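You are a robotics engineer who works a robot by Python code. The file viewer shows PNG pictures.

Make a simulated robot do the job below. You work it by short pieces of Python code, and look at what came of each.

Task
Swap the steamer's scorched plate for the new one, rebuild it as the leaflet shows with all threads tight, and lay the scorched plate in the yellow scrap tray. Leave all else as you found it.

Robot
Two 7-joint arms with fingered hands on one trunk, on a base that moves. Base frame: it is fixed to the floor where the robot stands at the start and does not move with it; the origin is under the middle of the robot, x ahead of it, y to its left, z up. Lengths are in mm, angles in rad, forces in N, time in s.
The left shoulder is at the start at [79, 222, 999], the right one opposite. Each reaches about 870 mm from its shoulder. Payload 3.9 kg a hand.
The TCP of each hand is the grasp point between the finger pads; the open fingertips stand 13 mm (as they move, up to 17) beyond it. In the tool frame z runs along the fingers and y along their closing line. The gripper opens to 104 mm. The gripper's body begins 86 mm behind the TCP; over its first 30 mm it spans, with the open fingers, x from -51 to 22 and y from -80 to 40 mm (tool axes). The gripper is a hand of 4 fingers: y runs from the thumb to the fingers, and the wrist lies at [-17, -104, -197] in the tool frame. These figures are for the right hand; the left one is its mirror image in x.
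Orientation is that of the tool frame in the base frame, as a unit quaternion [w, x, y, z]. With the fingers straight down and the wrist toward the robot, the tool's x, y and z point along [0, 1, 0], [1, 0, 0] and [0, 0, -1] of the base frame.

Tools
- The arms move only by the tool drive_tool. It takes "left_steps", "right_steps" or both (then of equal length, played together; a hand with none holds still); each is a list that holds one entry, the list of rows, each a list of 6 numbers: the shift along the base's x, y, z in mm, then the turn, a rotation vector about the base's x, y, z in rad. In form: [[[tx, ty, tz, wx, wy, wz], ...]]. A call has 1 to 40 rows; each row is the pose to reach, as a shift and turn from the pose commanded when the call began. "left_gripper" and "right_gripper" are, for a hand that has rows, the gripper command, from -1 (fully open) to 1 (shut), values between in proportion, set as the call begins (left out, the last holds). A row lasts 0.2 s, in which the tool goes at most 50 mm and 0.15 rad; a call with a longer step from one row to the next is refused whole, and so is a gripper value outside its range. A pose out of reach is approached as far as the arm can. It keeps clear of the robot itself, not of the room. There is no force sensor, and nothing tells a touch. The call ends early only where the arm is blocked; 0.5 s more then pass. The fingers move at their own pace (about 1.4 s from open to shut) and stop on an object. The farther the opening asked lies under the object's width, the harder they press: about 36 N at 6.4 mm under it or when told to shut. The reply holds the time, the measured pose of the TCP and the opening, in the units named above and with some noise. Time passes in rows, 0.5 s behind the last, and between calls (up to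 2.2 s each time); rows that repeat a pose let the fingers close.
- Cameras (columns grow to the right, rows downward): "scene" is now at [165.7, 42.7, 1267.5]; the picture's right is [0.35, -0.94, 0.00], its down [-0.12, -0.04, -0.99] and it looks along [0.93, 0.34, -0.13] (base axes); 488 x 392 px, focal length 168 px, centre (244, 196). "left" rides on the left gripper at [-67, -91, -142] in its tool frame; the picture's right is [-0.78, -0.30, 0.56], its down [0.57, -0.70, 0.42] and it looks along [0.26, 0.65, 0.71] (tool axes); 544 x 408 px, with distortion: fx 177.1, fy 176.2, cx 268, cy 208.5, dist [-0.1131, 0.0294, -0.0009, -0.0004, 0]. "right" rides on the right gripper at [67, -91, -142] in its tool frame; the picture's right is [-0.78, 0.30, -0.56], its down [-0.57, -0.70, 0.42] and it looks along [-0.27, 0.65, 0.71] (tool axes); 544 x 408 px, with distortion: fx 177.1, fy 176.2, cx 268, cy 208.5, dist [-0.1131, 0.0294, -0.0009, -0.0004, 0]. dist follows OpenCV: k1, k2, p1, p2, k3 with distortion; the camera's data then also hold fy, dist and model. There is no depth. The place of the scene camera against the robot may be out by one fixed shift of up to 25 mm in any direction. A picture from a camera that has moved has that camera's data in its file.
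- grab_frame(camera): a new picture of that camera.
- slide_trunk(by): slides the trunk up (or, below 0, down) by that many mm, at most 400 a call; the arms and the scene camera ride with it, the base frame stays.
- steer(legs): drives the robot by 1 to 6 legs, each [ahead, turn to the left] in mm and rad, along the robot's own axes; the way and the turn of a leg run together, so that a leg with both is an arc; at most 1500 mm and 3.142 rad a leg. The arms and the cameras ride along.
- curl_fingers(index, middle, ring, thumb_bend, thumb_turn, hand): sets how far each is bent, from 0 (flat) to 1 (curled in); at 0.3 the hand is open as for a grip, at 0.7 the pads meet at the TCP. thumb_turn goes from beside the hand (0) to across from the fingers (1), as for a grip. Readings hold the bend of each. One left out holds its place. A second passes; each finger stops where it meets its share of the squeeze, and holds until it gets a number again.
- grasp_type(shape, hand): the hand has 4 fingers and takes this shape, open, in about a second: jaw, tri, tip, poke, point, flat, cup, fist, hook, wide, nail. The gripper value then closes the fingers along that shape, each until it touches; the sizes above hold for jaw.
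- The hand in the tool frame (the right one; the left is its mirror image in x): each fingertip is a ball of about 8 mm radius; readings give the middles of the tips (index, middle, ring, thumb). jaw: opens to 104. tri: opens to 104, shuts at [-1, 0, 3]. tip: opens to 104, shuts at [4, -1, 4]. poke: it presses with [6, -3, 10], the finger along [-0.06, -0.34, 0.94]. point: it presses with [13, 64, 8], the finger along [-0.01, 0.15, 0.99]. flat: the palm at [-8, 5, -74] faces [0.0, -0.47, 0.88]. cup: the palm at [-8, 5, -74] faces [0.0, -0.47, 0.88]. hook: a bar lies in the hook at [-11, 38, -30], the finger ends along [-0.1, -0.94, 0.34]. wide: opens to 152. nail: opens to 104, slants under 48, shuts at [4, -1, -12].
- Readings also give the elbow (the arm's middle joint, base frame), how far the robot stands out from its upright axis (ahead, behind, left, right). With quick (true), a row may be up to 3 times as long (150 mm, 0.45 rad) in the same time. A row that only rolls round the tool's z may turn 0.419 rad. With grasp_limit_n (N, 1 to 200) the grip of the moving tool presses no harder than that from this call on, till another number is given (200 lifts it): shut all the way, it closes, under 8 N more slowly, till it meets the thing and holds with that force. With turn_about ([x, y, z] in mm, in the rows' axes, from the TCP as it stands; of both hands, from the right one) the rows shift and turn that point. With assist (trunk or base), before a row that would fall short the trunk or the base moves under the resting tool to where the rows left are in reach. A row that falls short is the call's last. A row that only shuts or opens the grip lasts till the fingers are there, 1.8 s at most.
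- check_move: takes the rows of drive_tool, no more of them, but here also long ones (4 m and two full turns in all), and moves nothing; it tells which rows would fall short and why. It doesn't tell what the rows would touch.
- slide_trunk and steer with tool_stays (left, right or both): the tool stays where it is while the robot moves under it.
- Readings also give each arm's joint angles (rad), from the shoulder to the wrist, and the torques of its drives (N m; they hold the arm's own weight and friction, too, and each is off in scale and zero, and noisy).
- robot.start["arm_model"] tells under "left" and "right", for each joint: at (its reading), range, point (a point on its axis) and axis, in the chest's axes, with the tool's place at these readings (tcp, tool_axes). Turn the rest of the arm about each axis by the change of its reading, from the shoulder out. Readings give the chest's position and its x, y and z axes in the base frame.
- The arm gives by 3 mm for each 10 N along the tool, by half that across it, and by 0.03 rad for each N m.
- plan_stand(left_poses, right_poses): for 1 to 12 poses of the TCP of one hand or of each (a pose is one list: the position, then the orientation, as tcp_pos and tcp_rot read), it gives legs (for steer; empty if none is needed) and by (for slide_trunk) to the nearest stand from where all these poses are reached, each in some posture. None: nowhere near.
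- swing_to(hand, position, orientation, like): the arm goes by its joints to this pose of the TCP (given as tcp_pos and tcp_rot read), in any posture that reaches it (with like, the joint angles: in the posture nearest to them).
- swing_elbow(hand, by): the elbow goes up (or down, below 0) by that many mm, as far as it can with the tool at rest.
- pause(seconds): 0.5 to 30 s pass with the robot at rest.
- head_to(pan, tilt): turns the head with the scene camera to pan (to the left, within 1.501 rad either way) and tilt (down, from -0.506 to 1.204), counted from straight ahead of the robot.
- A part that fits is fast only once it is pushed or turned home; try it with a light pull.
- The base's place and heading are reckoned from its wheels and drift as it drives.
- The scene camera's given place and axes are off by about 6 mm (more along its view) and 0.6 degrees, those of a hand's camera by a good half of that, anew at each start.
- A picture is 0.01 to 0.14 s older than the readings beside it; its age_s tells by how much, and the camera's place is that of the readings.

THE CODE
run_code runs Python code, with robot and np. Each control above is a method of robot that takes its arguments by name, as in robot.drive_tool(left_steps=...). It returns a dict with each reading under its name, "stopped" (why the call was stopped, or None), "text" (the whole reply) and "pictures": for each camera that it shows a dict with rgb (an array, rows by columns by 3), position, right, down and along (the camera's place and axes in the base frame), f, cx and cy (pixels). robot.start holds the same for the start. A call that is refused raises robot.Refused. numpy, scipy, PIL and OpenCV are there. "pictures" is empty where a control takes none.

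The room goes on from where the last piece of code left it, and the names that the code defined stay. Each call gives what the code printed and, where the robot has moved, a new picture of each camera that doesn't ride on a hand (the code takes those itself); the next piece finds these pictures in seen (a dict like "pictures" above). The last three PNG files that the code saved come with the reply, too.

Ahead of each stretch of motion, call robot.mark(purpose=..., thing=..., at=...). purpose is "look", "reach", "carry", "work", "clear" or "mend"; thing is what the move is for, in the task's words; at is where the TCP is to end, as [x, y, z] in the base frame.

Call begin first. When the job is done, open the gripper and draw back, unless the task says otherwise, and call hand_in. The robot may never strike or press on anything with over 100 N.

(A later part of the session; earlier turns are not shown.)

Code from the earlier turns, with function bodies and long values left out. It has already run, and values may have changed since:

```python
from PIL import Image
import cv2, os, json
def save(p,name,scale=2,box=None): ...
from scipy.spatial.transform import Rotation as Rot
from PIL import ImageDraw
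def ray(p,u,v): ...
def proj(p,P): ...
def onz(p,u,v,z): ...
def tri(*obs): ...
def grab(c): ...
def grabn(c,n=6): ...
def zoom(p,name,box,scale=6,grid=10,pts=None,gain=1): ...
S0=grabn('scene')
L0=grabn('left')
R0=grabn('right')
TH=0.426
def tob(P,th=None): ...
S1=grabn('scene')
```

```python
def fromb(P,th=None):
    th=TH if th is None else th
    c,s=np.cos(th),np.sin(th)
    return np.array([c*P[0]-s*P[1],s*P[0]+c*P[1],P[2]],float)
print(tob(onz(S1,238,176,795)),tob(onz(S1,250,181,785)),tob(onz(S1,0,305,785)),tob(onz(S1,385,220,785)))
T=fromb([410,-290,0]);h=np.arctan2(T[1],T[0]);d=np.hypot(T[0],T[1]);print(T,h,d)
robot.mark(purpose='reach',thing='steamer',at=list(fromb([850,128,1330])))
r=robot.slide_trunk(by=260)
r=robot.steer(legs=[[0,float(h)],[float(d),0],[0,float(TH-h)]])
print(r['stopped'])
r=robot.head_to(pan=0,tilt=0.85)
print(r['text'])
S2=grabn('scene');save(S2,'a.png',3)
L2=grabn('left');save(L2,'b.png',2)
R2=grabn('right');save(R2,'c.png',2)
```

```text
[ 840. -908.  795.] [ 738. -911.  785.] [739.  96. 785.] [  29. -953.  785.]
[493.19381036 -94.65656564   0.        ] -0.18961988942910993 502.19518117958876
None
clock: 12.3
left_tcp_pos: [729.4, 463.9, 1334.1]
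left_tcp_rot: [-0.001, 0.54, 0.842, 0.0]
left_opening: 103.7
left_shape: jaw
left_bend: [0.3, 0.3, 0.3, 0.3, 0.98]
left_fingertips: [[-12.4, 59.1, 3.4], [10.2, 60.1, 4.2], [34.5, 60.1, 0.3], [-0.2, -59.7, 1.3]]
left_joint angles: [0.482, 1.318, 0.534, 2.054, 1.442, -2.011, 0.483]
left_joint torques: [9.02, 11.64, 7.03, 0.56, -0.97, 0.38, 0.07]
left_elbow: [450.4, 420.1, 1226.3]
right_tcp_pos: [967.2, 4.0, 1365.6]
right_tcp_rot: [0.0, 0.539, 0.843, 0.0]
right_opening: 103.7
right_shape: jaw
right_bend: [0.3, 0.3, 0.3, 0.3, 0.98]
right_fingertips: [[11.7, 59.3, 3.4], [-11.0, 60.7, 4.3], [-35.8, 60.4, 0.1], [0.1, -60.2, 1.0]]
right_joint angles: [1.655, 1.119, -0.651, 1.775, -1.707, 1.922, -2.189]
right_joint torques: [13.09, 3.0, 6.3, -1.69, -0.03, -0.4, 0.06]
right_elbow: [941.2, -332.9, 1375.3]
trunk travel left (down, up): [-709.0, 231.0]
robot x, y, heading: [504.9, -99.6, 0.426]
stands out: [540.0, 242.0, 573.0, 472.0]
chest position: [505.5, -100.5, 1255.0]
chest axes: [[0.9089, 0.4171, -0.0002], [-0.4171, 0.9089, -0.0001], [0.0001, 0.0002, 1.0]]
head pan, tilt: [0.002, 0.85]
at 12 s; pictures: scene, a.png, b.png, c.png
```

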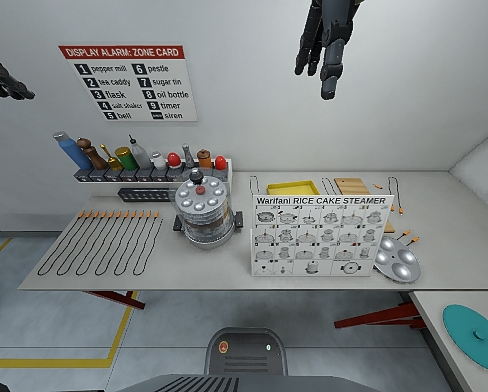

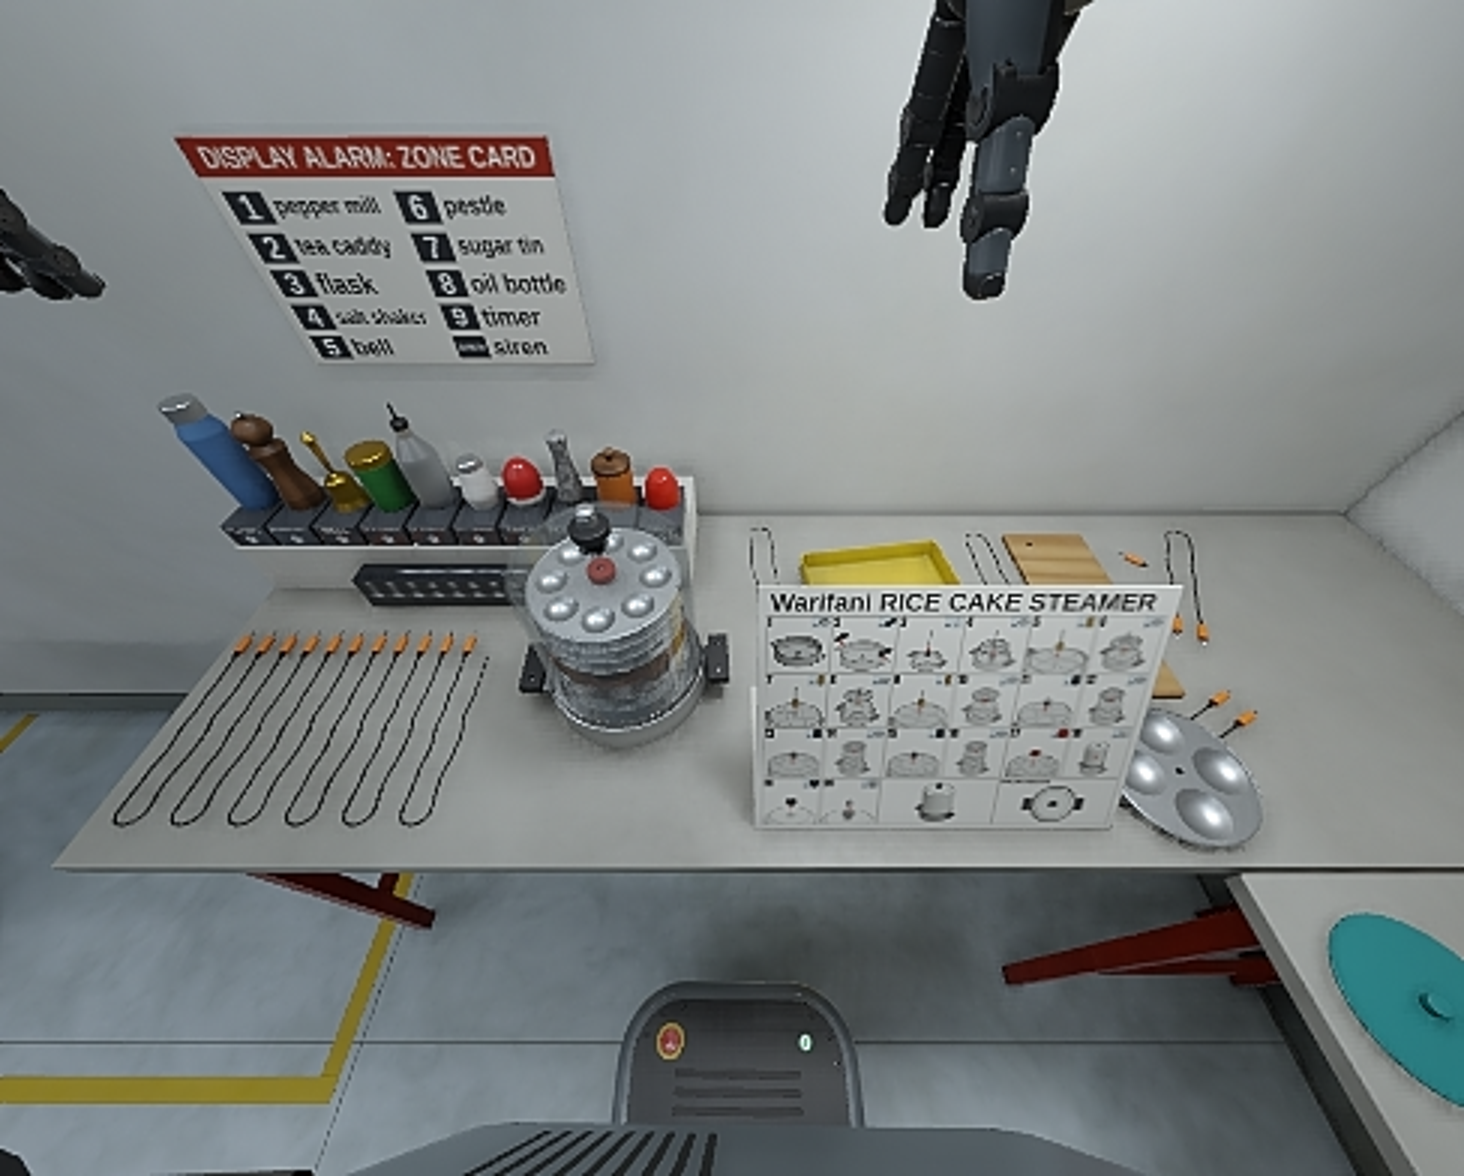

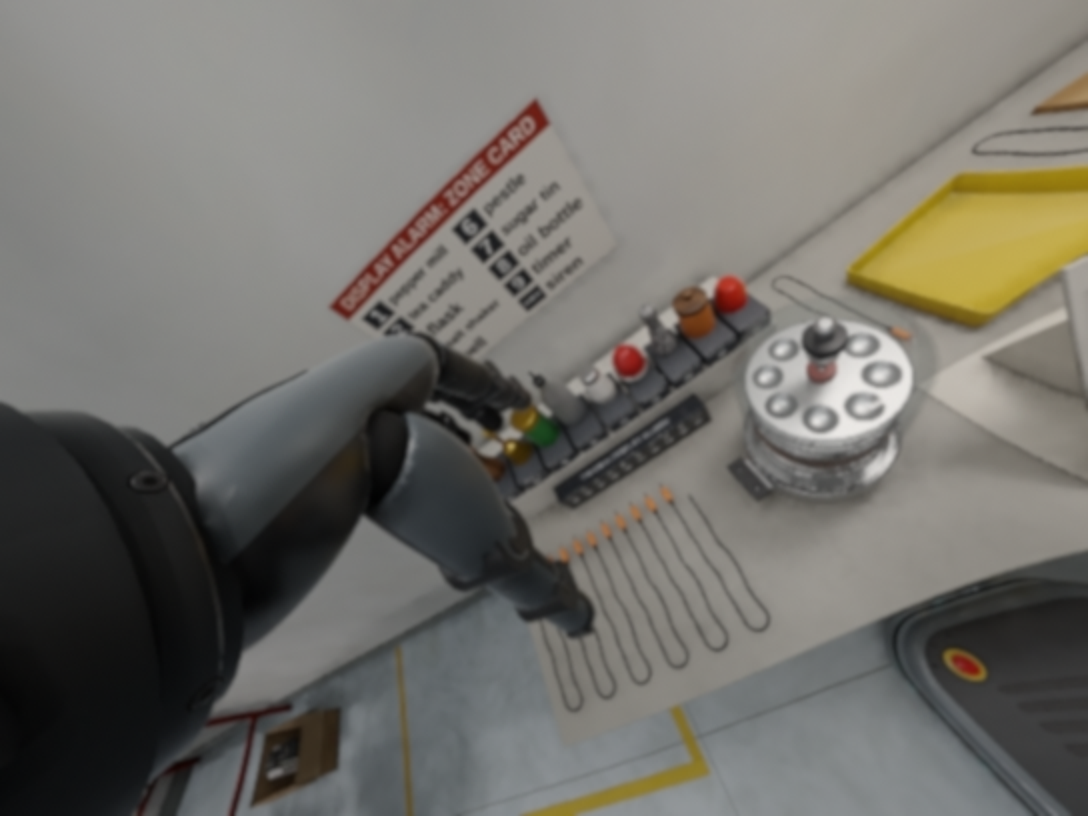

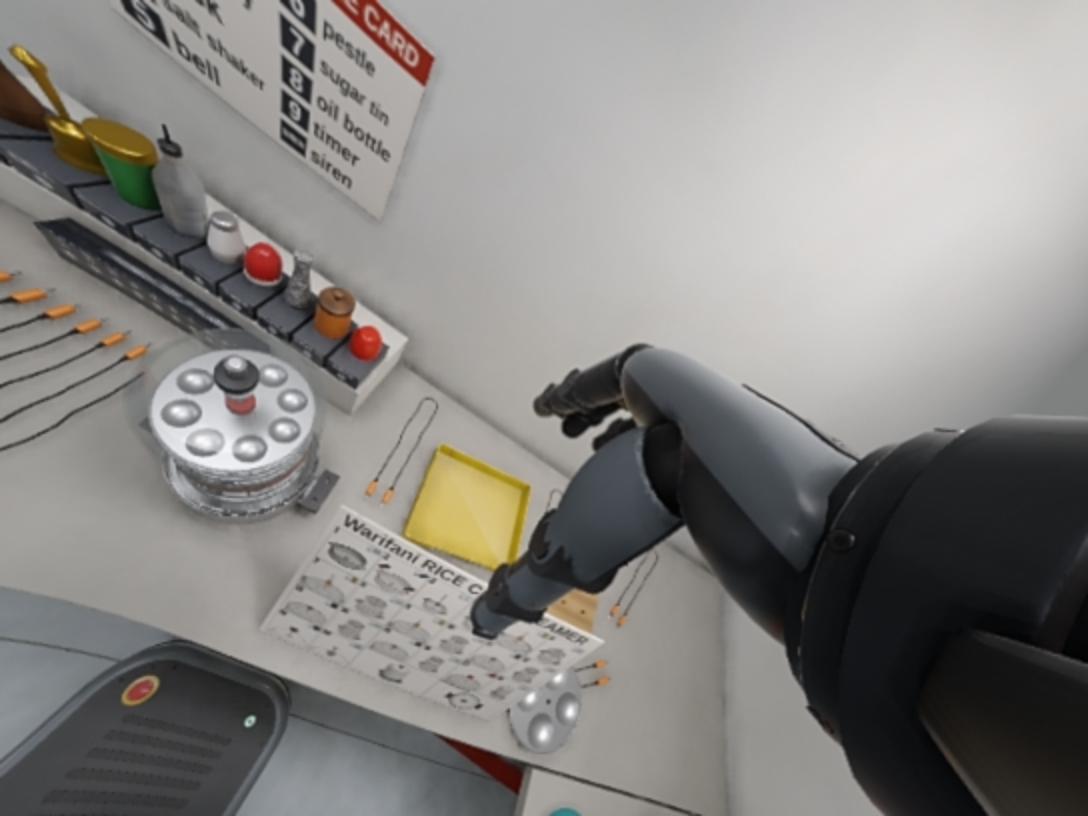

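```python
TH=0.430
RB=Rot.from_euler('z',TH).as_matrix()   # bench -> base
def B(v): return RB.T@np.array(v,float)
def W(v): return RB@np.array(v,float)
def pB(p):
    q=dict(p)
    if q.get('B'): return q
    for k in ('position','right','down','along'): q[k]=B(p[k])
    q['B']=True; return q
def grab(c): return pB(robot.grab_frame(camera=c)['pictures'][c])
def grabn(c,n=6):
    ps=[grab(c) for i in range(n)]
    p=dict(ps[-1]);p['rgb']=np.mean([q['rgb'].astype(float) for q in ps],0)
    for k in ('position','right','down','along'): p[k]=np.mean([q[k] for q in ps],0)
    return p
S0,S1,S2,L0,L2,R0,R2=[pB(p) for p in (S0,S1,S2,L0,L2,R0,R2)]
np.set_printoptions(precision=2,suppress=True,linewidth=160)
zoom(S2,'a.png',(160,155,260,260),10)
zoom(R2,'b.png',(50,150,190,280),8)
zoom(L2,'c.png',(350,135,490,265),8)
print(S2['position'],R2['position'],L2['position'])
```

```text
[ 566.31 -301.64 1442.7 ] [ 788.66 -333.53 1508.5 ] [ 766.63   48.31 1475.5 ]
at 12 s; pictures: a.png, b.png, c.png
```

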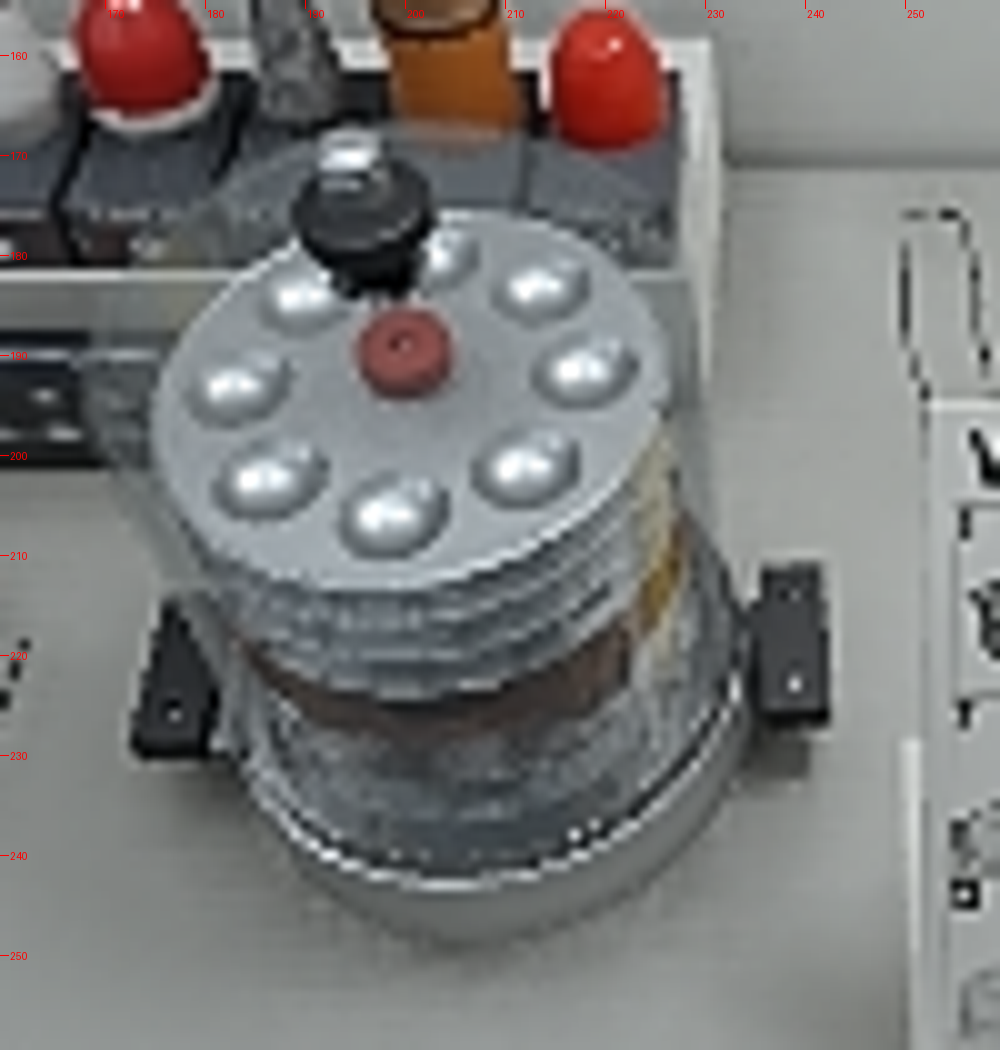

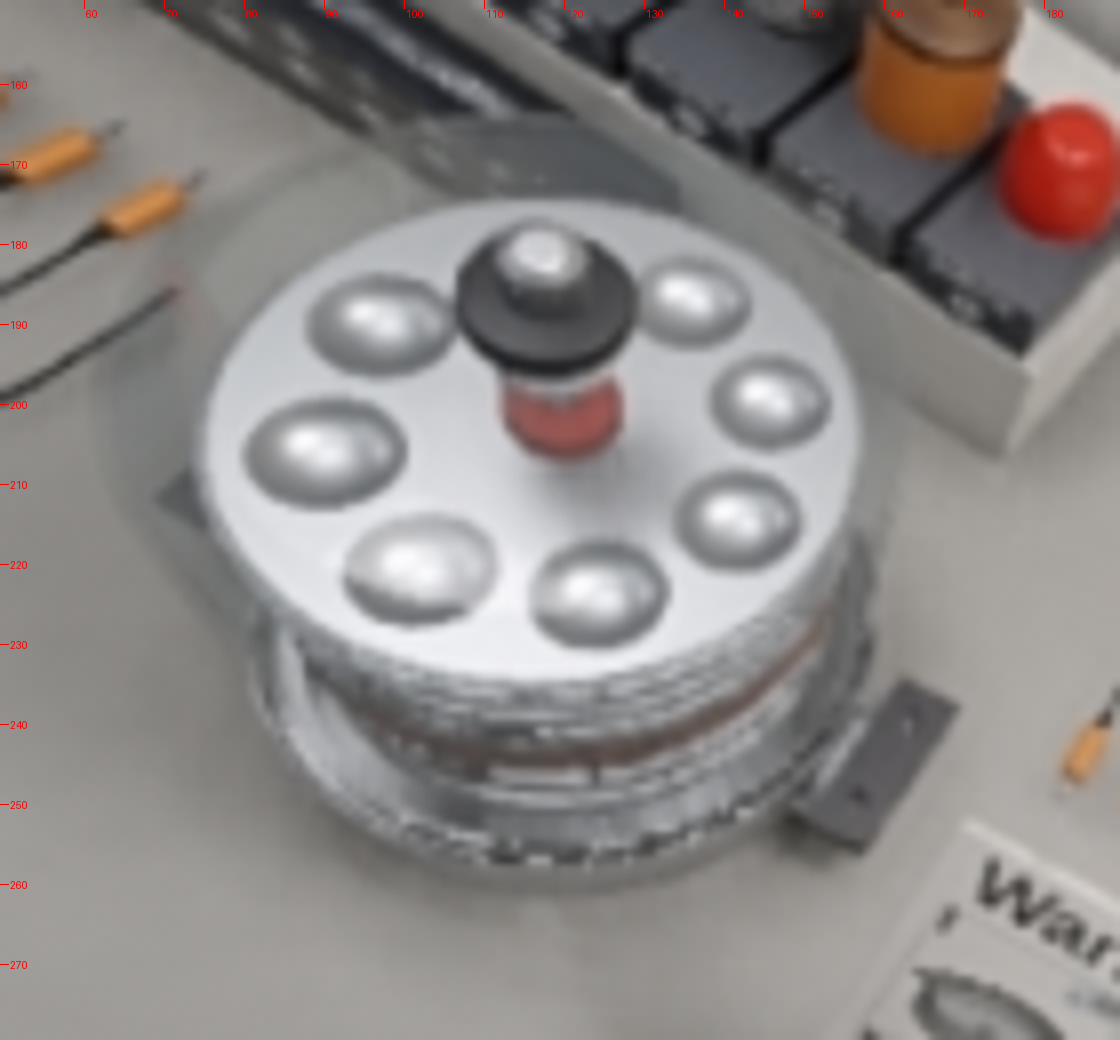

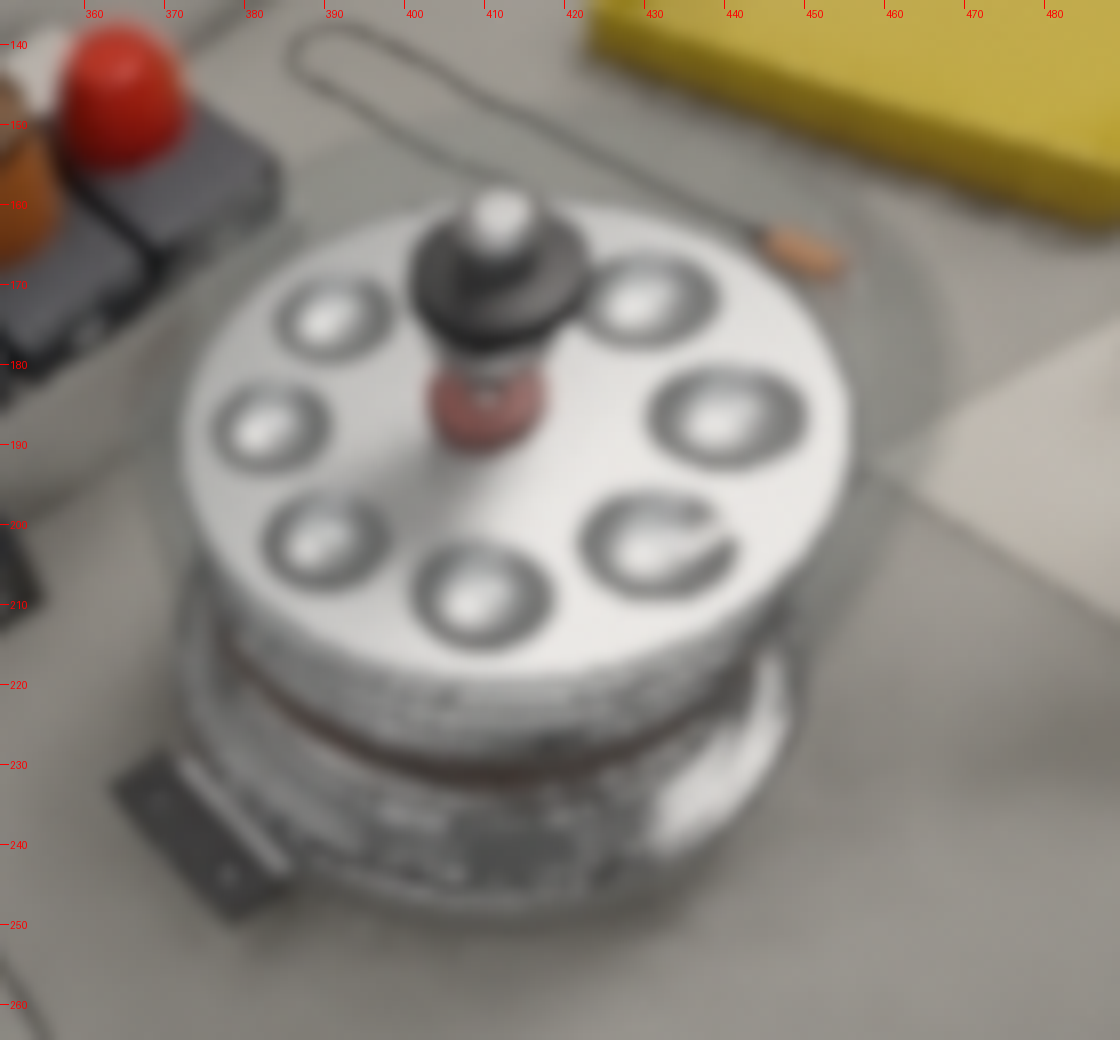

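```python
def zp(p,box,scale,X,Y): return (p,box[0]+X/scale-.5,box[1]+Y/scale-.5)
a=lambda X,Y:zp(S2,(160,155),10,X,Y); b=lambda X,Y:zp(R2,(50,150),8,X,Y); c=lambda X,Y:zp(L2,(350,135),8,X,Y)
pts={'knobdisc':[(362,203),(547,297),(500,275)],'weight':[(352,155),(540,252),(500,212)],'dimpleF':[(395,516),(421,570),(659,545)],'siren':[(606,75),(1066,170),(122,95)]}
for k,v in pts.items():
    print(k,tri(b(*v[1]),c(*v[2])),tri(a(*v[0]),b(*v[1]),c(*v[2])))
print('plug',tri(b(1086,752),c(803,256)))
print('tray FL',tri((R2,201.5,266),(L2,490,158)),'tray BL',tri((R2,220,222),(L2,423.5,135)))
print('leaf TL',tri((R2,170.3,252),(S2,252,194.5)),'BL',tri((R2,130,313.5),(S2,251.5,275.5)),'TR',tri((R2,302,320),(S2,393.5,195)))
# top-down map
def ortho(p,z,a0,a1,l0,l1,res=1.0):
    A,Lg=np.meshgrid(np.arange(a1,a0,-res),np.arange(l1,l0,-res),indexing='ij')
    P=np.stack([A,Lg,np.full_like(A,z,dtype=float)],-1).reshape(-1,3)
    uv=proj(p,P).reshape(A.shape+(2,)).astype(np.float32)
    im=cv2.remap(np.asarray(p['rgb'],np.float32),uv[...,0],uv[...,1],cv2.INTER_CUBIC)
    return np.clip(im,0,255).astype(np.uint8)
def orthoimg(p,name,z,a0,a1,l0,l1,res=1.0,grid=100,circles=()):
    im=Image.fromarray(ortho(p,z,a0,a1,l0,l1,res));d=ImageDraw.Draw(im)
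    for x in range(int(np.ceil(a0/grid))*grid,int(a1),grid):
        Y=(a1-x)/res;d.text((2,Y-5),str(x),fill=(255,0,0))
        for y in range(int(np.ceil(l0/grid))*grid,int(l1),grid):
            X=(l1-y)/res;d.line([X-3,Y,X+3,Y],fill=(255,0,0));d.line([X,Y-3,X,Y+3],fill=(255,0,0))
    for y in range(int(np.ceil(l0/grid))*grid,int(l1),grid): d.text(((l1-y)/res-10,2),str(y),fill=(255,0,0))
    for (ca,cl,r) in circles:
        X=(l1-cl)/res;Y=(a1-ca)/res;d.ellipse([X-r/res,Y-r/res,X+r/res,Y+r/res],outline=(0,255,0))
    if name: im.save(name)
    return im
orthoimg(S2,'a.png',785,500,1500,-1500,550,1.3)
orthoimg(R2,'b.png',785,500,1500,-1500,550,1.3)
orthoimg(L2,'c.png',785,500,1500,-900,550,1.3);
```

```text
knobdisc (array([ 959.5, -145.6, 1090.5]), [2.2, 2.2]) (array([ 960.3, -147.1, 1091.4]), [3.4, 3.4, 2.1])
weight (array([ 960.1, -146. , 1115.2]), [3.4, 3.4]) (array([ 961.3, -147.9, 1112.8]), [3.2, 4.4, 3.5])
dimpleF (array([ 900.7, -149.7, 1012.9]), [2.6, 2.6]) (array([ 901.6, -151.4, 1010.7]), [2.9, 3.7, 2.6])
siren (array([1195.3, -181. ,  959.7]), [4.3, 4.3]) (array([1197.5, -183.9,  959.5]), [6.1, 6.4, 3.9])
plug (array([1012.2, -338.1,  855.1]), [2.3, 2.3])
tray FL (array([ 981.2, -433.1,  825.4]), [2.7, 2.7]) tray BL (array([1178.9, -405.8,  830.9]), [3.5, 3.5])
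leaf TL (array([ 902.8, -322.6, 1067.3]), [2.5, 2.5]) BL (array([ 754.5, -324.9,  785.8]), [4.2, 4.2]) TR (array([ 910.3, -753.1, 1055.6]), [7.2, 7.2])
at 12 s; pictures: a.png, b.png, c.png
```

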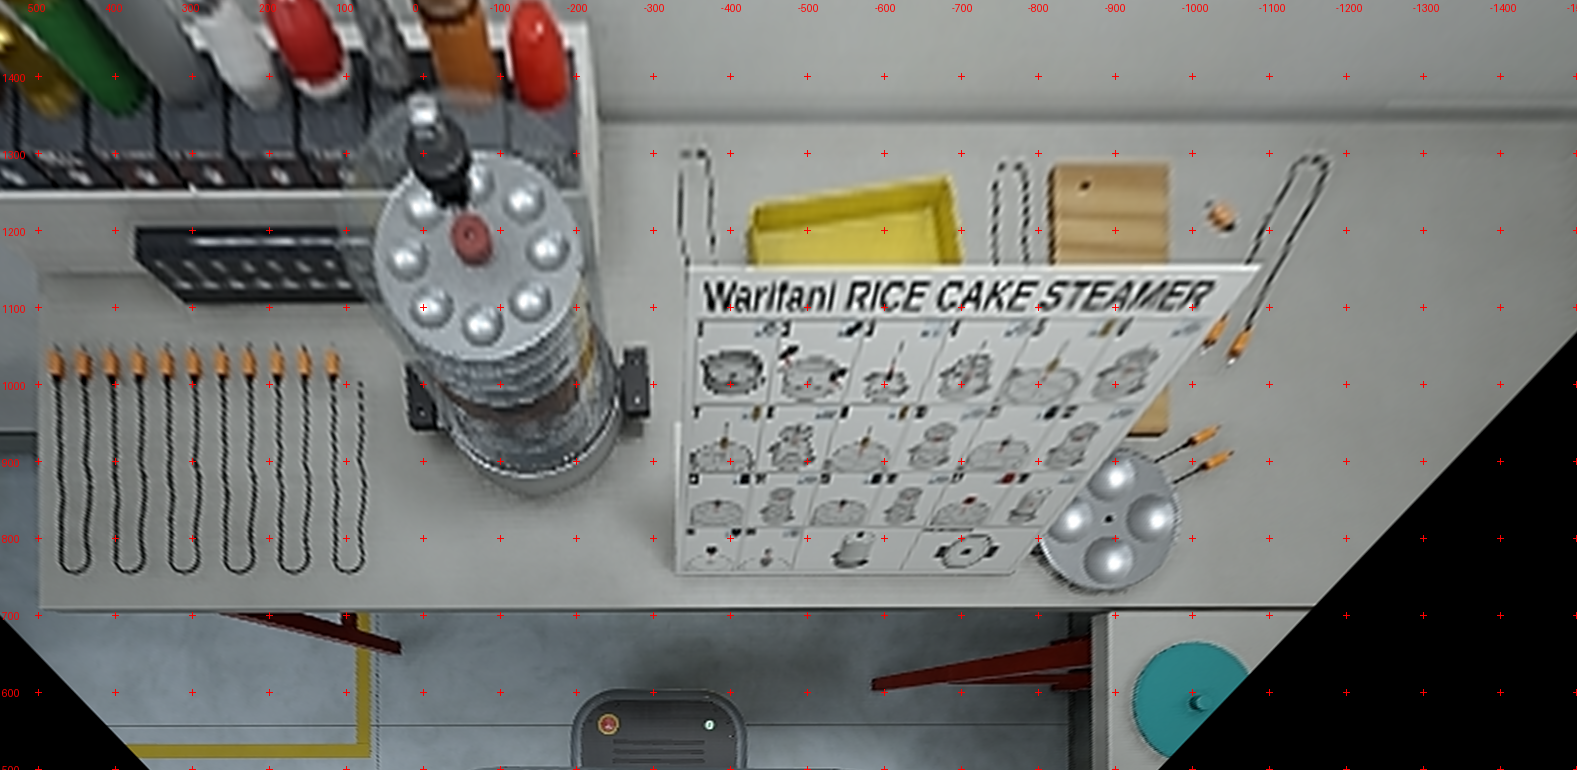

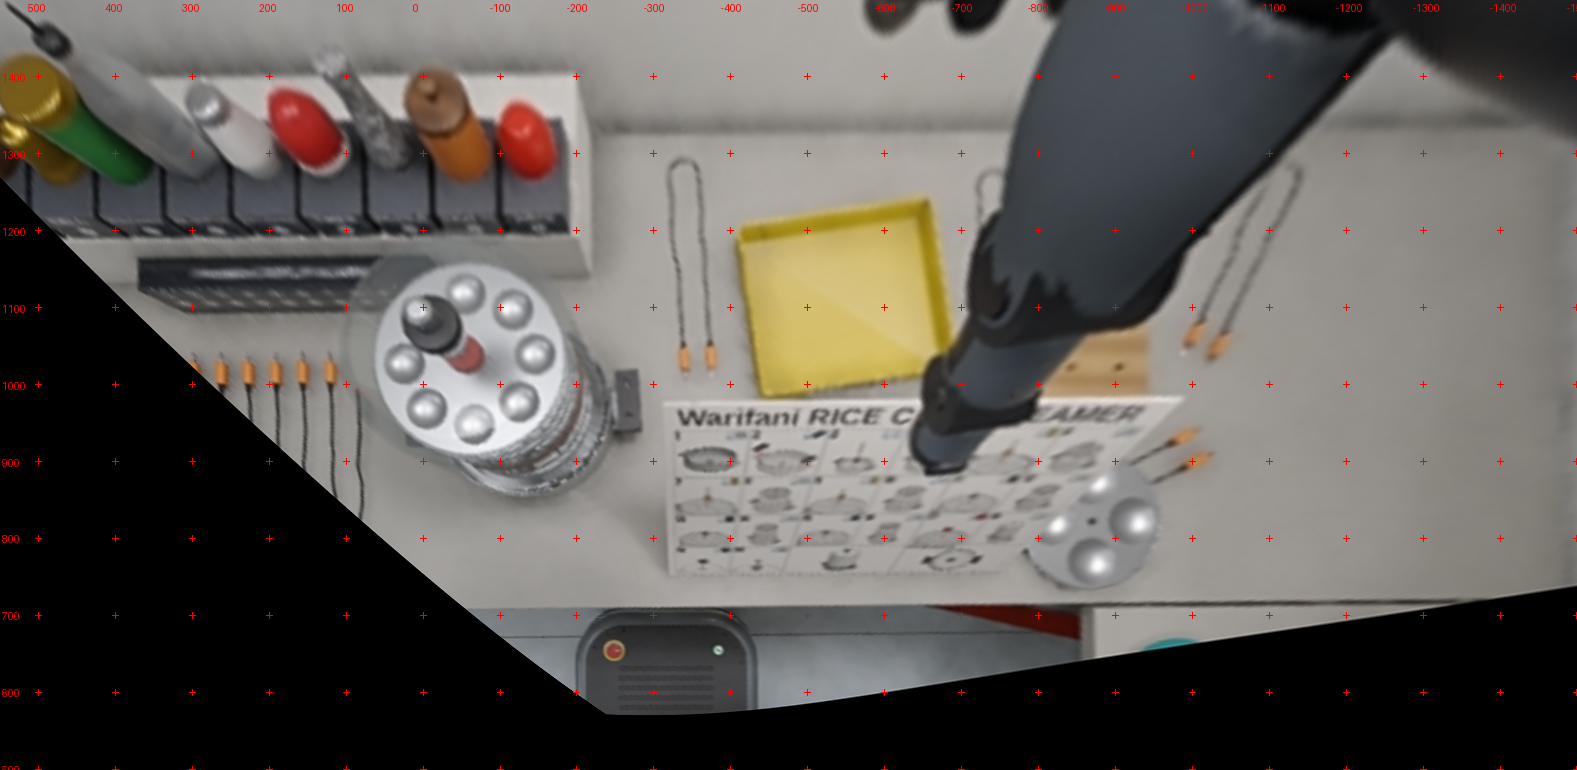

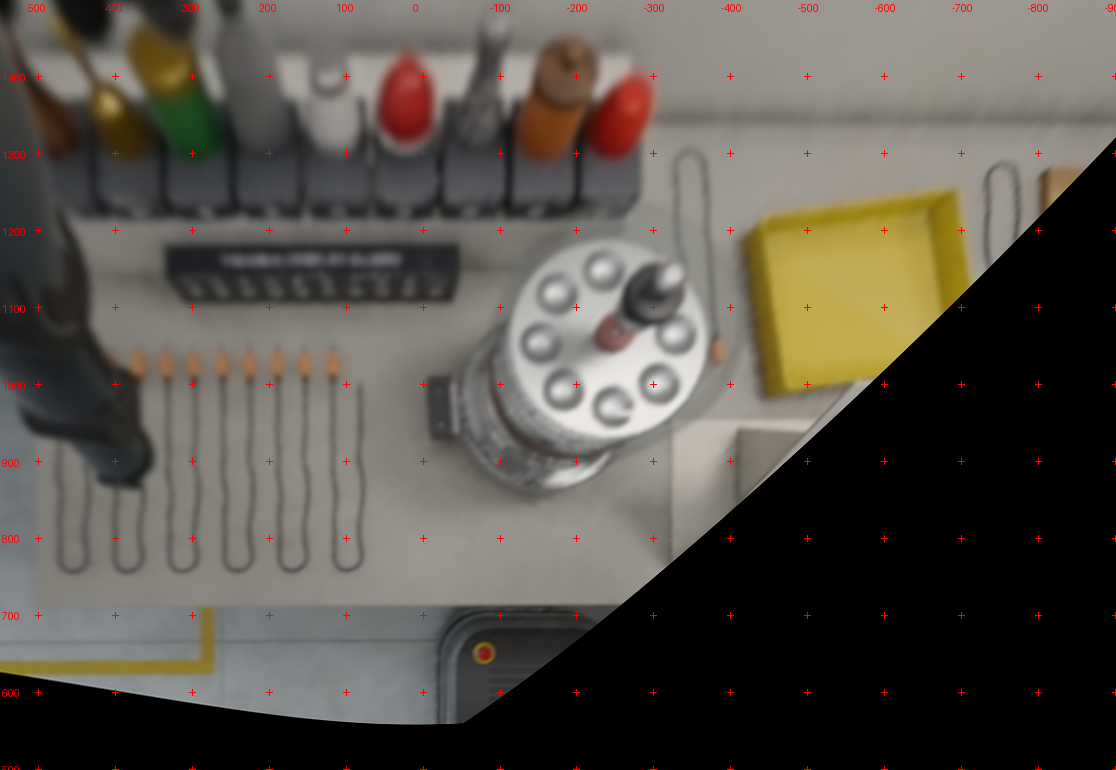

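```python
from scipy.optimize import least_squares
from scipy.spatial.transform import Slerp
ST={'r':r}
def q2R(q): return Rot.from_quat([q[1],q[2],q[3],q[0]]).as_matrix()
def R2q(R):
    q=Rot.from_matrix(R).as_quat();return [float(q[3]),float(q[0]),float(q[1]),float(q[2])]
def meas(h,r=None):
    r=r or ST['r'];return B(r[h+'_tcp_pos']),RB.T@q2R(r[h+'_tcp_rot'])
RDOWN=np.array([[0,1,0],[1,0,0],[0,0,-1.]]).T
def Rz(d): return Rot.from_euler('z',d,degrees=True).as_matrix()
def Rx(d): return Rot.from_euler('x',d,degrees=True).as_matrix()
def Ry(d): return Rot.from_euler('y',d,degrees=True).as_matrix()
def ori(yaw=0,pitch=0,roll=0):
    "fingers down; pitch>0 swings the fingers forward (tool y upward); roll about the horizontal forward axis"
    return Rz(yaw)@Rx(roll)@Ry(-pitch)@RDOWN
AM=robot.start['arm_model']
def rodr(a,t):
    K=np.array([[0,-a[2],a[1]],[a[2],0,-a[0]],[-a[1],a[0],0]]);return np.eye(3)+np.sin(t)*K+(1-np.cos(t))*K@K
for h in AM:
    AM[h]['ax']=np.array(AM[h]['axis'])/np.linalg.norm(AM[h]['axis'],axis=1)[:,None];AM[h]['pt']=np.array(AM[h]['point']);AM[h]['rg']=np.array(AM[h]['range'])
def chest(r=None):
    r=r or ST['r'];return B(r['chest position']),RB.T@np.array(r['chest axes']).T
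def fk(h,q,ch=None):
    m=AM[h];cp,cR=ch or chest();R=cR.copy();t=cp.copy();pts=[];axs=[]
    for i in range(7):
        pts.append(R@m['pt'][i]+t);axs.append(R@m['ax'][i])
        Ri=rodr(m['ax'][i],q[i]-m['at'][i]);t=t+R@(m['pt'][i]-Ri@m['pt'][i]);R=R@Ri
    return R@np.array(m['tcp'])+t,R@np.array(m['tool_axes']).T,np.array(pts),np.array(axs)
def ik(h,p,R,q0,ch=None,it=60,margin=0.03,center=0.0):
    m=AM[h];lo=m['rg'][:,0]+margin;hi=m['rg'][:,1]-margin;q=np.clip(np.array(q0,float),lo,hi)
    for k in range(it):
        P,Rr,pts,axs=fk(h,q,ch)
        e=np.r_[p-P,200*Rot.from_matrix(R@Rr.T).as_rotvec()]
        if np.linalg.norm(e)<0.2 and (center==0 or k>12): break
        J=np.r_[np.cross(axs,P-pts).T,200*axs.T]
        act=np.ones(7,bool)
        for _ in range(4):
            Ja=J*act;Ji=Ja.T@np.linalg.inv(Ja@Ja.T+25*np.eye(6));dq=Ji@e
            if center and k<=12:
                g=-((q-(lo+hi)/2)/((hi-lo)/2))**5*center
                dq=dq+(np.diag(act*1.)-Ji@Ja)@g
            bad=act&(((q<=lo+1e-9)&(dq<0))|((q>=hi-1e-9)&(dq>0)))
            if not bad.any():break
            act&=~bad
        s=min(1,0.4/max(1e-9,np.abs(dq).max()));q=np.clip(q+s*dq,lo,hi)
    P,Rr,pts,axs=fk(h,q,ch)
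    return q,float(np.linalg.norm(np.r_[p-P,200*Rot.from_matrix(R@Rr.T).as_rotvec()])),pts
def marg(h,q):
    rg=AM[h]['rg'];return float(np.minimum(q-rg[:,0],rg[:,1]-q).min())
def J(h): return np.array(ST['r'][h+'_joint angles'])
for h in ('left','right'):
    P,R,pts,_=fk(h,J(h));print(P,meas(h)[0]);print(pts)
print(chest())
CAMT={'right':np.array([67,-91,-142.]),'left':np.array([-67,-91,-142.])}
n=np.array([-0.882,0,0.471])
for dz in (0,200):
  ch=(chest()[0]+[0,0,dz],chest()[1])
  for roll in range(-120,121,30):
    out=[]
    for l in (-430,-540,-650):
        R=rodr(n,np.radians(roll))@ori(-31)
        cam=np.array([846,l,960])+195*n;p=cam-R@CAMT['right']
        q,e,pts=ik('right',p,R,J('right'),ch,center=0.3)
        out.append((round(e),round(marg('right',q),2),pts[3].round().tolist()))
    print(dz,roll,p.round(),out)
```

```text
[ 856.27  115.84 1333.05] [ 856.39  117.6  1334.1 ]
[[ 487.45 -148.66 1255.07]
 [ 496.9   -79.76 1257.29]
 [ 518.04    2.69 1240.56]
 [ 583.95  195.84 1226.13]
 [ 640.11  175.39 1322.12]
 [ 752.05  132.55 1529.81]
 [ 785.09  132.58 1485.76]]
[ 880.39 -399.28 1364.81] [ 880.82 -399.56 1365.6 ]
[[ 487.53 -455.67 1255.1 ]
 [ 507.93 -518.62 1276.33]
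 [ 566.99 -577.72 1299.83]
 [ 716.   -696.34 1374.54]
 [ 762.94 -628.87 1452.17]
 [ 775.82 -415.75 1561.4 ]
 [ 808.93 -415.84 1517.41]]
(array([ 417.59, -302.08, 1255.  ]), array([[ 1., -0.,  0.],
       [ 0.,  1.,  0.],
       [-0., -0.,  1.]]))
0 -120 [ 749. -507.  969.] [(0, 0.17, [278.0, -586.0, 1055.0]), (48, 0.03, [645.0, -722.0, 1382.0]), (0, 0.12, [258.0, -681.0, 1145.0])]
0 -90 [ 718. -545.  910.] [(93, 0.03, [654.0, -708.0, 1391.0]), (0, 0.03, [412.0, -804.0, 1213.0]), (0, 0.06, [286.0, -736.0, 1196.0])]
0 -60 [ 700. -611.  876.] [(0, 0.03, [244.0, -480.0, 1087.0]), (0, 0.06, [425.0, -810.0, 1259.0]), (0, 0.03, [463.0, -795.0, 1356.0])]
0 -30 [ 700. -688.  876.] [(35, 0.03, [653.0, -711.0, 1389.0]), (0, 0.05, [389.0, -802.0, 1264.0]), (0, 0.04, [487.0, -780.0, 1395.0])]
0 0 [ 718. -754.  910.] [(18, 0.03, [653.0, -709.0, 1391.0]), (9, 0.03, [423.0, -807.0, 1301.0]), (0, 0.05, [488.0, -763.0, 1423.0])]
0 30 [ 749. -793.  968.] [(16, 0.03, [654.0, -706.0, 1394.0]), (24, 0.03, [498.0, -801.0, 1340.0]), (5, 0.03, [484.0, -750.0, 1439.0])]
0 60 [ 785. -793. 1036.] [(0, 0.03, [650.0, -347.0, 1475.0]), (30, 0.03, [629.0, -700.0, 1431.0]), (22, 0.03, [566.0, -701.0, 1471.0])]
0 90 [ 816. -755. 1094.] [(0, 0.08, [658.0, -365.0, 1483.0]), (35, 0.03, [653.0, -705.0, 1397.0]), (51, 0.03, [385.0, -799.0, 1290.0])]
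0 120 [ 834. -689. 1128.] [(0, 0.14, [655.0, -343.0, 1466.0]), (7, 0.03, [631.0, -279.0, 1398.0]), (69, 0.03, [624.0, -697.0, 1438.0])]
200 -120 [ 749. -507.  969.] [(0, 0.53, [403.0, -653.0, 1207.0]), (0, 0.76, [463.0, -745.0, 1266.0]), (0, 0.62, [489.0, -785.0, 1325.0])]
200 -90 [ 718. -545.  910.] [(0, 0.42, [362.0, -643.0, 1218.0]), (0, 0.68, [431.0, -749.0, 1278.0]), (0, 0.66, [504.0, -793.0, 1342.0])]
200 -60 [ 700. -611.  876.] [(0, 0.1, [323.0, -612.0, 1228.0]), (0, 0.39, [374.0, -730.0, 1280.0]), (0, 0.61, [471.0, -798.0, 1355.0])]
200 -30 [ 700. -688.  876.] [(14, 0.03, [316.0, -403.0, 1248.0]), (0, 0.05, [339.0, -704.0, 1277.0]), (0, 0.2, [420.0, -792.0, 1358.0])]
200 0 [ 718. -754.  910.] [(0, 0.05, [766.0, -627.0, 1390.0]), (16, 0.03, [297.0, -554.0, 1232.0]), (0, 0.03, [335.0, -725.0, 1303.0])]
200 30 [ 749. -793.  968.] [(0, 0.15, [774.0, -620.0, 1412.0]), (98, 0.03, [648.0, -719.0, 1584.0]), (26, 0.03, [312.0, -683.0, 1279.0])]
200 60 [ 785. -793. 1036.] [(0, 0.1, [787.0, -585.0, 1425.0]), (6, 0.03, [772.0, -639.0, 1453.0]), (76, 0.03, [647.0, -719.0, 1584.0])]
200 90 [ 816. -755. 1094.] [(0, 0.03, [776.0, -407.0, 1459.0]), (10, 0.03, [790.0, -588.0, 1459.0]), (90, 0.03, [650.0, -715.0, 1586.0])]
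200 120 [ 834. -689. 1128.] [(1, 0.03, [744.0, -351.0, 1451.0]), (38, 0.03, [797.0, -488.0, 1475.0]), (122, 0.03, [652.0, -711.0, 1589.0])]
at 12 s; pictures: none, as the robot has not moved
```

```python
# camera mount in tool frame from the given data
def mount(p,h):
    P,R=meas(h);C=np.array([p['right'],p['down'],p['along']]).T
    return R.T@(p['position']-P),R.T@C
MT={'right':mount(R2,'right'),'left':mount(L2,'left')}
print(MT)
def vcam(h,P,R):
    t,C=MT[h];C=R@C
    return dict(position=P+R@t,right=C[:,0],down=C[:,1],along=C[:,2],f=177.1,fy=176.2,cx=268,cy=208.5,dist=np.array([-0.1131,0.0294,-0.0009,-0.0004,0]),B=True)
maskR=np.zeros((408,544),np.uint8)
cv2.fillPoly(maskR,[np.array([(262,198),(310,168),(345,172),(430,222),(490,203),(544,203),(544,408),(435,408),(395,340),(345,275),(305,300),(245,325),(232,305),(270,245),(285,225)])],1)
LO=np.array([755,-325,790.]);LU=np.array([0.471,0,0.882]);LV=np.array([0,-1.,0])
pan=np.array([LO+LU*s+LV*t for s in (45,110,175,240) for t in np.linspace(45,390,6)])
HP=np.array([[12,68,10],[-11,68,12],[-43,68,8],[0,-68,9],[25,75,-40],[-51,75,-40],[25,-69,-60],[-51,40,-129],[67,-91,-142],[90,-100,-160],[-17,-104,-197],[-17,-150,-230]],float)
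def viewscore(P,R):
    c=vcam('right',P,R)
    d=(pan-c['position']);cz=d@c['along']/np.linalg.norm(d,axis=1)
    uv=proj(c,pan);ok=(cz>0.4)&(uv[:,0]>18)&(uv[:,0]<526)&(uv[:,1]>18)&(uv[:,1]<390)
    ui=np.clip(uv.astype(int),0,[543,407]);ok&=maskD[ui[:,1],ui[:,0]]==0
    Jm=np.stack([proj(c,pan+LU)-uv,proj(c,pan+LV)-uv],2);sv=np.linalg.svd(Jm,compute_uv=False)
    return np.where(ok,np.sqrt(sv[:,1]*np.sqrt(sv[:,0]*sv[:,1])),0)
maskD=cv2.dilate(maskR,np.ones((31,31),np.uint8))
rng=np.random.default_rng(0);res=[]
for i in range(30000):
    R=ori(rng.uniform(-100,100),rng.uniform(-40,80),rng.uniform(-70,70))
    P=np.array([rng.uniform(690,900),rng.uniform(-800,-300),rng.uniform(850,1200)])
    H=P+HP@R.T
    dist=(H-LO)@n
    if dist.min()<30 or H[:,2].min()<830: continue
    s=viewscore(P,R);res.append((s.mean(),(s>0).sum(),P,R,s))
res.sort(key=lambda x:-x[0])
k=0
for sc,cnt,P,R,s in res[:150]:
    o=[]
    for dz in (0,100,200):
        ch=(chest()[0]+[0,0,dz],chest()[1]);q,e,pts=ik('right',P,R,J('right'),ch,center=0.3);o.append((round(e),round(marg('right',q),2)))
    if any(e<1 and m>0.12 for e,m in o):
        k+=1;print(round(sc,2),cnt,P.round(),R[:,2].round(2),R[:,1].round(2),o)
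        if k>15:break
print('scene',np.linalg.norm(proj(S2,pan+LU)-proj(S2,pan),axis=1).mean(),np.linalg.norm(proj(S2,pan+LV)-proj(S2,pan),axis=1).mean())
```

```text
{'right': (array([  66.31,  -91.96, -142.9 ]), array([[-0.78, -0.57, -0.27],
       [ 0.29, -0.7 ,  0.65],
       [-0.56,  0.42,  0.71]])), 'left': (array([ -69.03,  -89.93, -141.42]), array([[-0.78,  0.57,  0.26],
       [-0.3 , -0.7 ,  0.65],
       [ 0.56,  0.43,  0.71]]))}
code9:20: RuntimeWarning: invalid value encountered in cast
  ui=np.clip(uv.astype(int),0,[543,407]);ok&=maskD[ui[:,1],ui[:,0]]==0
0.61 22 [ 749. -503. 1038.] [ 0.42 -0.88 -0.22] [0.89 0.35 0.31] [(0, 0.15), (0, 0.06), (22, 0.03)]
0.61 21 [ 705. -476.  872.] [ 0.5  -0.19 -0.85] [-0.22 -0.97  0.09] [(0, 0.34), (0, 0.32), (0, 0.35)]
0.61 19 [ 720. -592.  950.] [-0.09  0.41 -0.91] [ 0.39 -0.82 -0.41] [(0, 0.09), (0, 0.22), (0, 0.36)]
0.6 20 [ 787. -524. 1085.] [ 0.49 -0.77 -0.42] [0.87 0.42 0.24] [(14, 0.03), (0, 0.16), (0, 0.05)]
0.59 21 [ 742. -519. 1034.] [ 0.44 -0.76 -0.48] [ 0.7  -0.05  0.71] [(0, 0.2), (0, 0.07), (26, 0.03)]
0.59 22 [ 722. -498.  906.] [ 0.34 -0.65 -0.68] [ 0.18 -0.67  0.72] [(0, 0.16), (0, 0.07), (0, 0.04)]
0.59 21 [ 789. -534. 1060.] [ 0.24 -0.86 -0.46] [ 0.95  0.3  -0.07] [(0, 0.03), (0, 0.21), (0, 0.22)]
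0.58 24 [ 819. -382. 1128.] [ 0.49 -0.64 -0.59] [ 0.72  0.68 -0.14] [(0, 0.09), (0, 0.16), (0, 0.32)]
0.58 17 [ 758. -557.  945.] [ 0.22 -0.49 -0.85] [ 0.24 -0.81  0.53] [(0, 0.24), (0, 0.21), (0, 0.21)]
0.58 18 [ 717. -552.  924.] [ 0.53 -0.19 -0.83] [-0.07 -0.98  0.18] [(0, 0.17), (0, 0.06), (0, 0.05)]
0.57 24 [ 795. -430. 1071.] [ 0.46 -0.79 -0.41] [ 0.78  0.58 -0.25] [(0, 0.1), (0, 0.27), (0, 0.31)]
0.57 21 [ 767. -473. 1039.] [ 0.58 -0.68 -0.45] [0.78 0.62 0.07] [(6, 0.03), (0, 0.16), (0, 0.08)]
0.57 19 [ 738. -624.  937.] [ 0.04  0.57 -0.82] [ 0.1  -0.82 -0.56] [(0, 0.22), (0, 0.39), (0, 0.64)]
0.57 18 [ 727. -505.  915.] [ 0.17 -0.08 -0.98] [ 0.32 -0.94  0.13] [(0, 0.16), (0, 0.24), (0, 0.24)]
0.57 21 [ 718. -659.  926.] [ 0.46  0.62 -0.64] [ 0.81 -0.59  0.01] [(26, 0.03), (0, 0.64), (0, 0.25)]
0.56 23 [ 769. -391. 1099.] [ 0.63 -0.68 -0.39] [ 0.65  0.73 -0.21] [(0, 0.03), (0, 0.18), (0, 0.26)]
scene 0.25557204214796125 0.29752612265673456
at 12 s; pictures: none, as the robot has not moved
```

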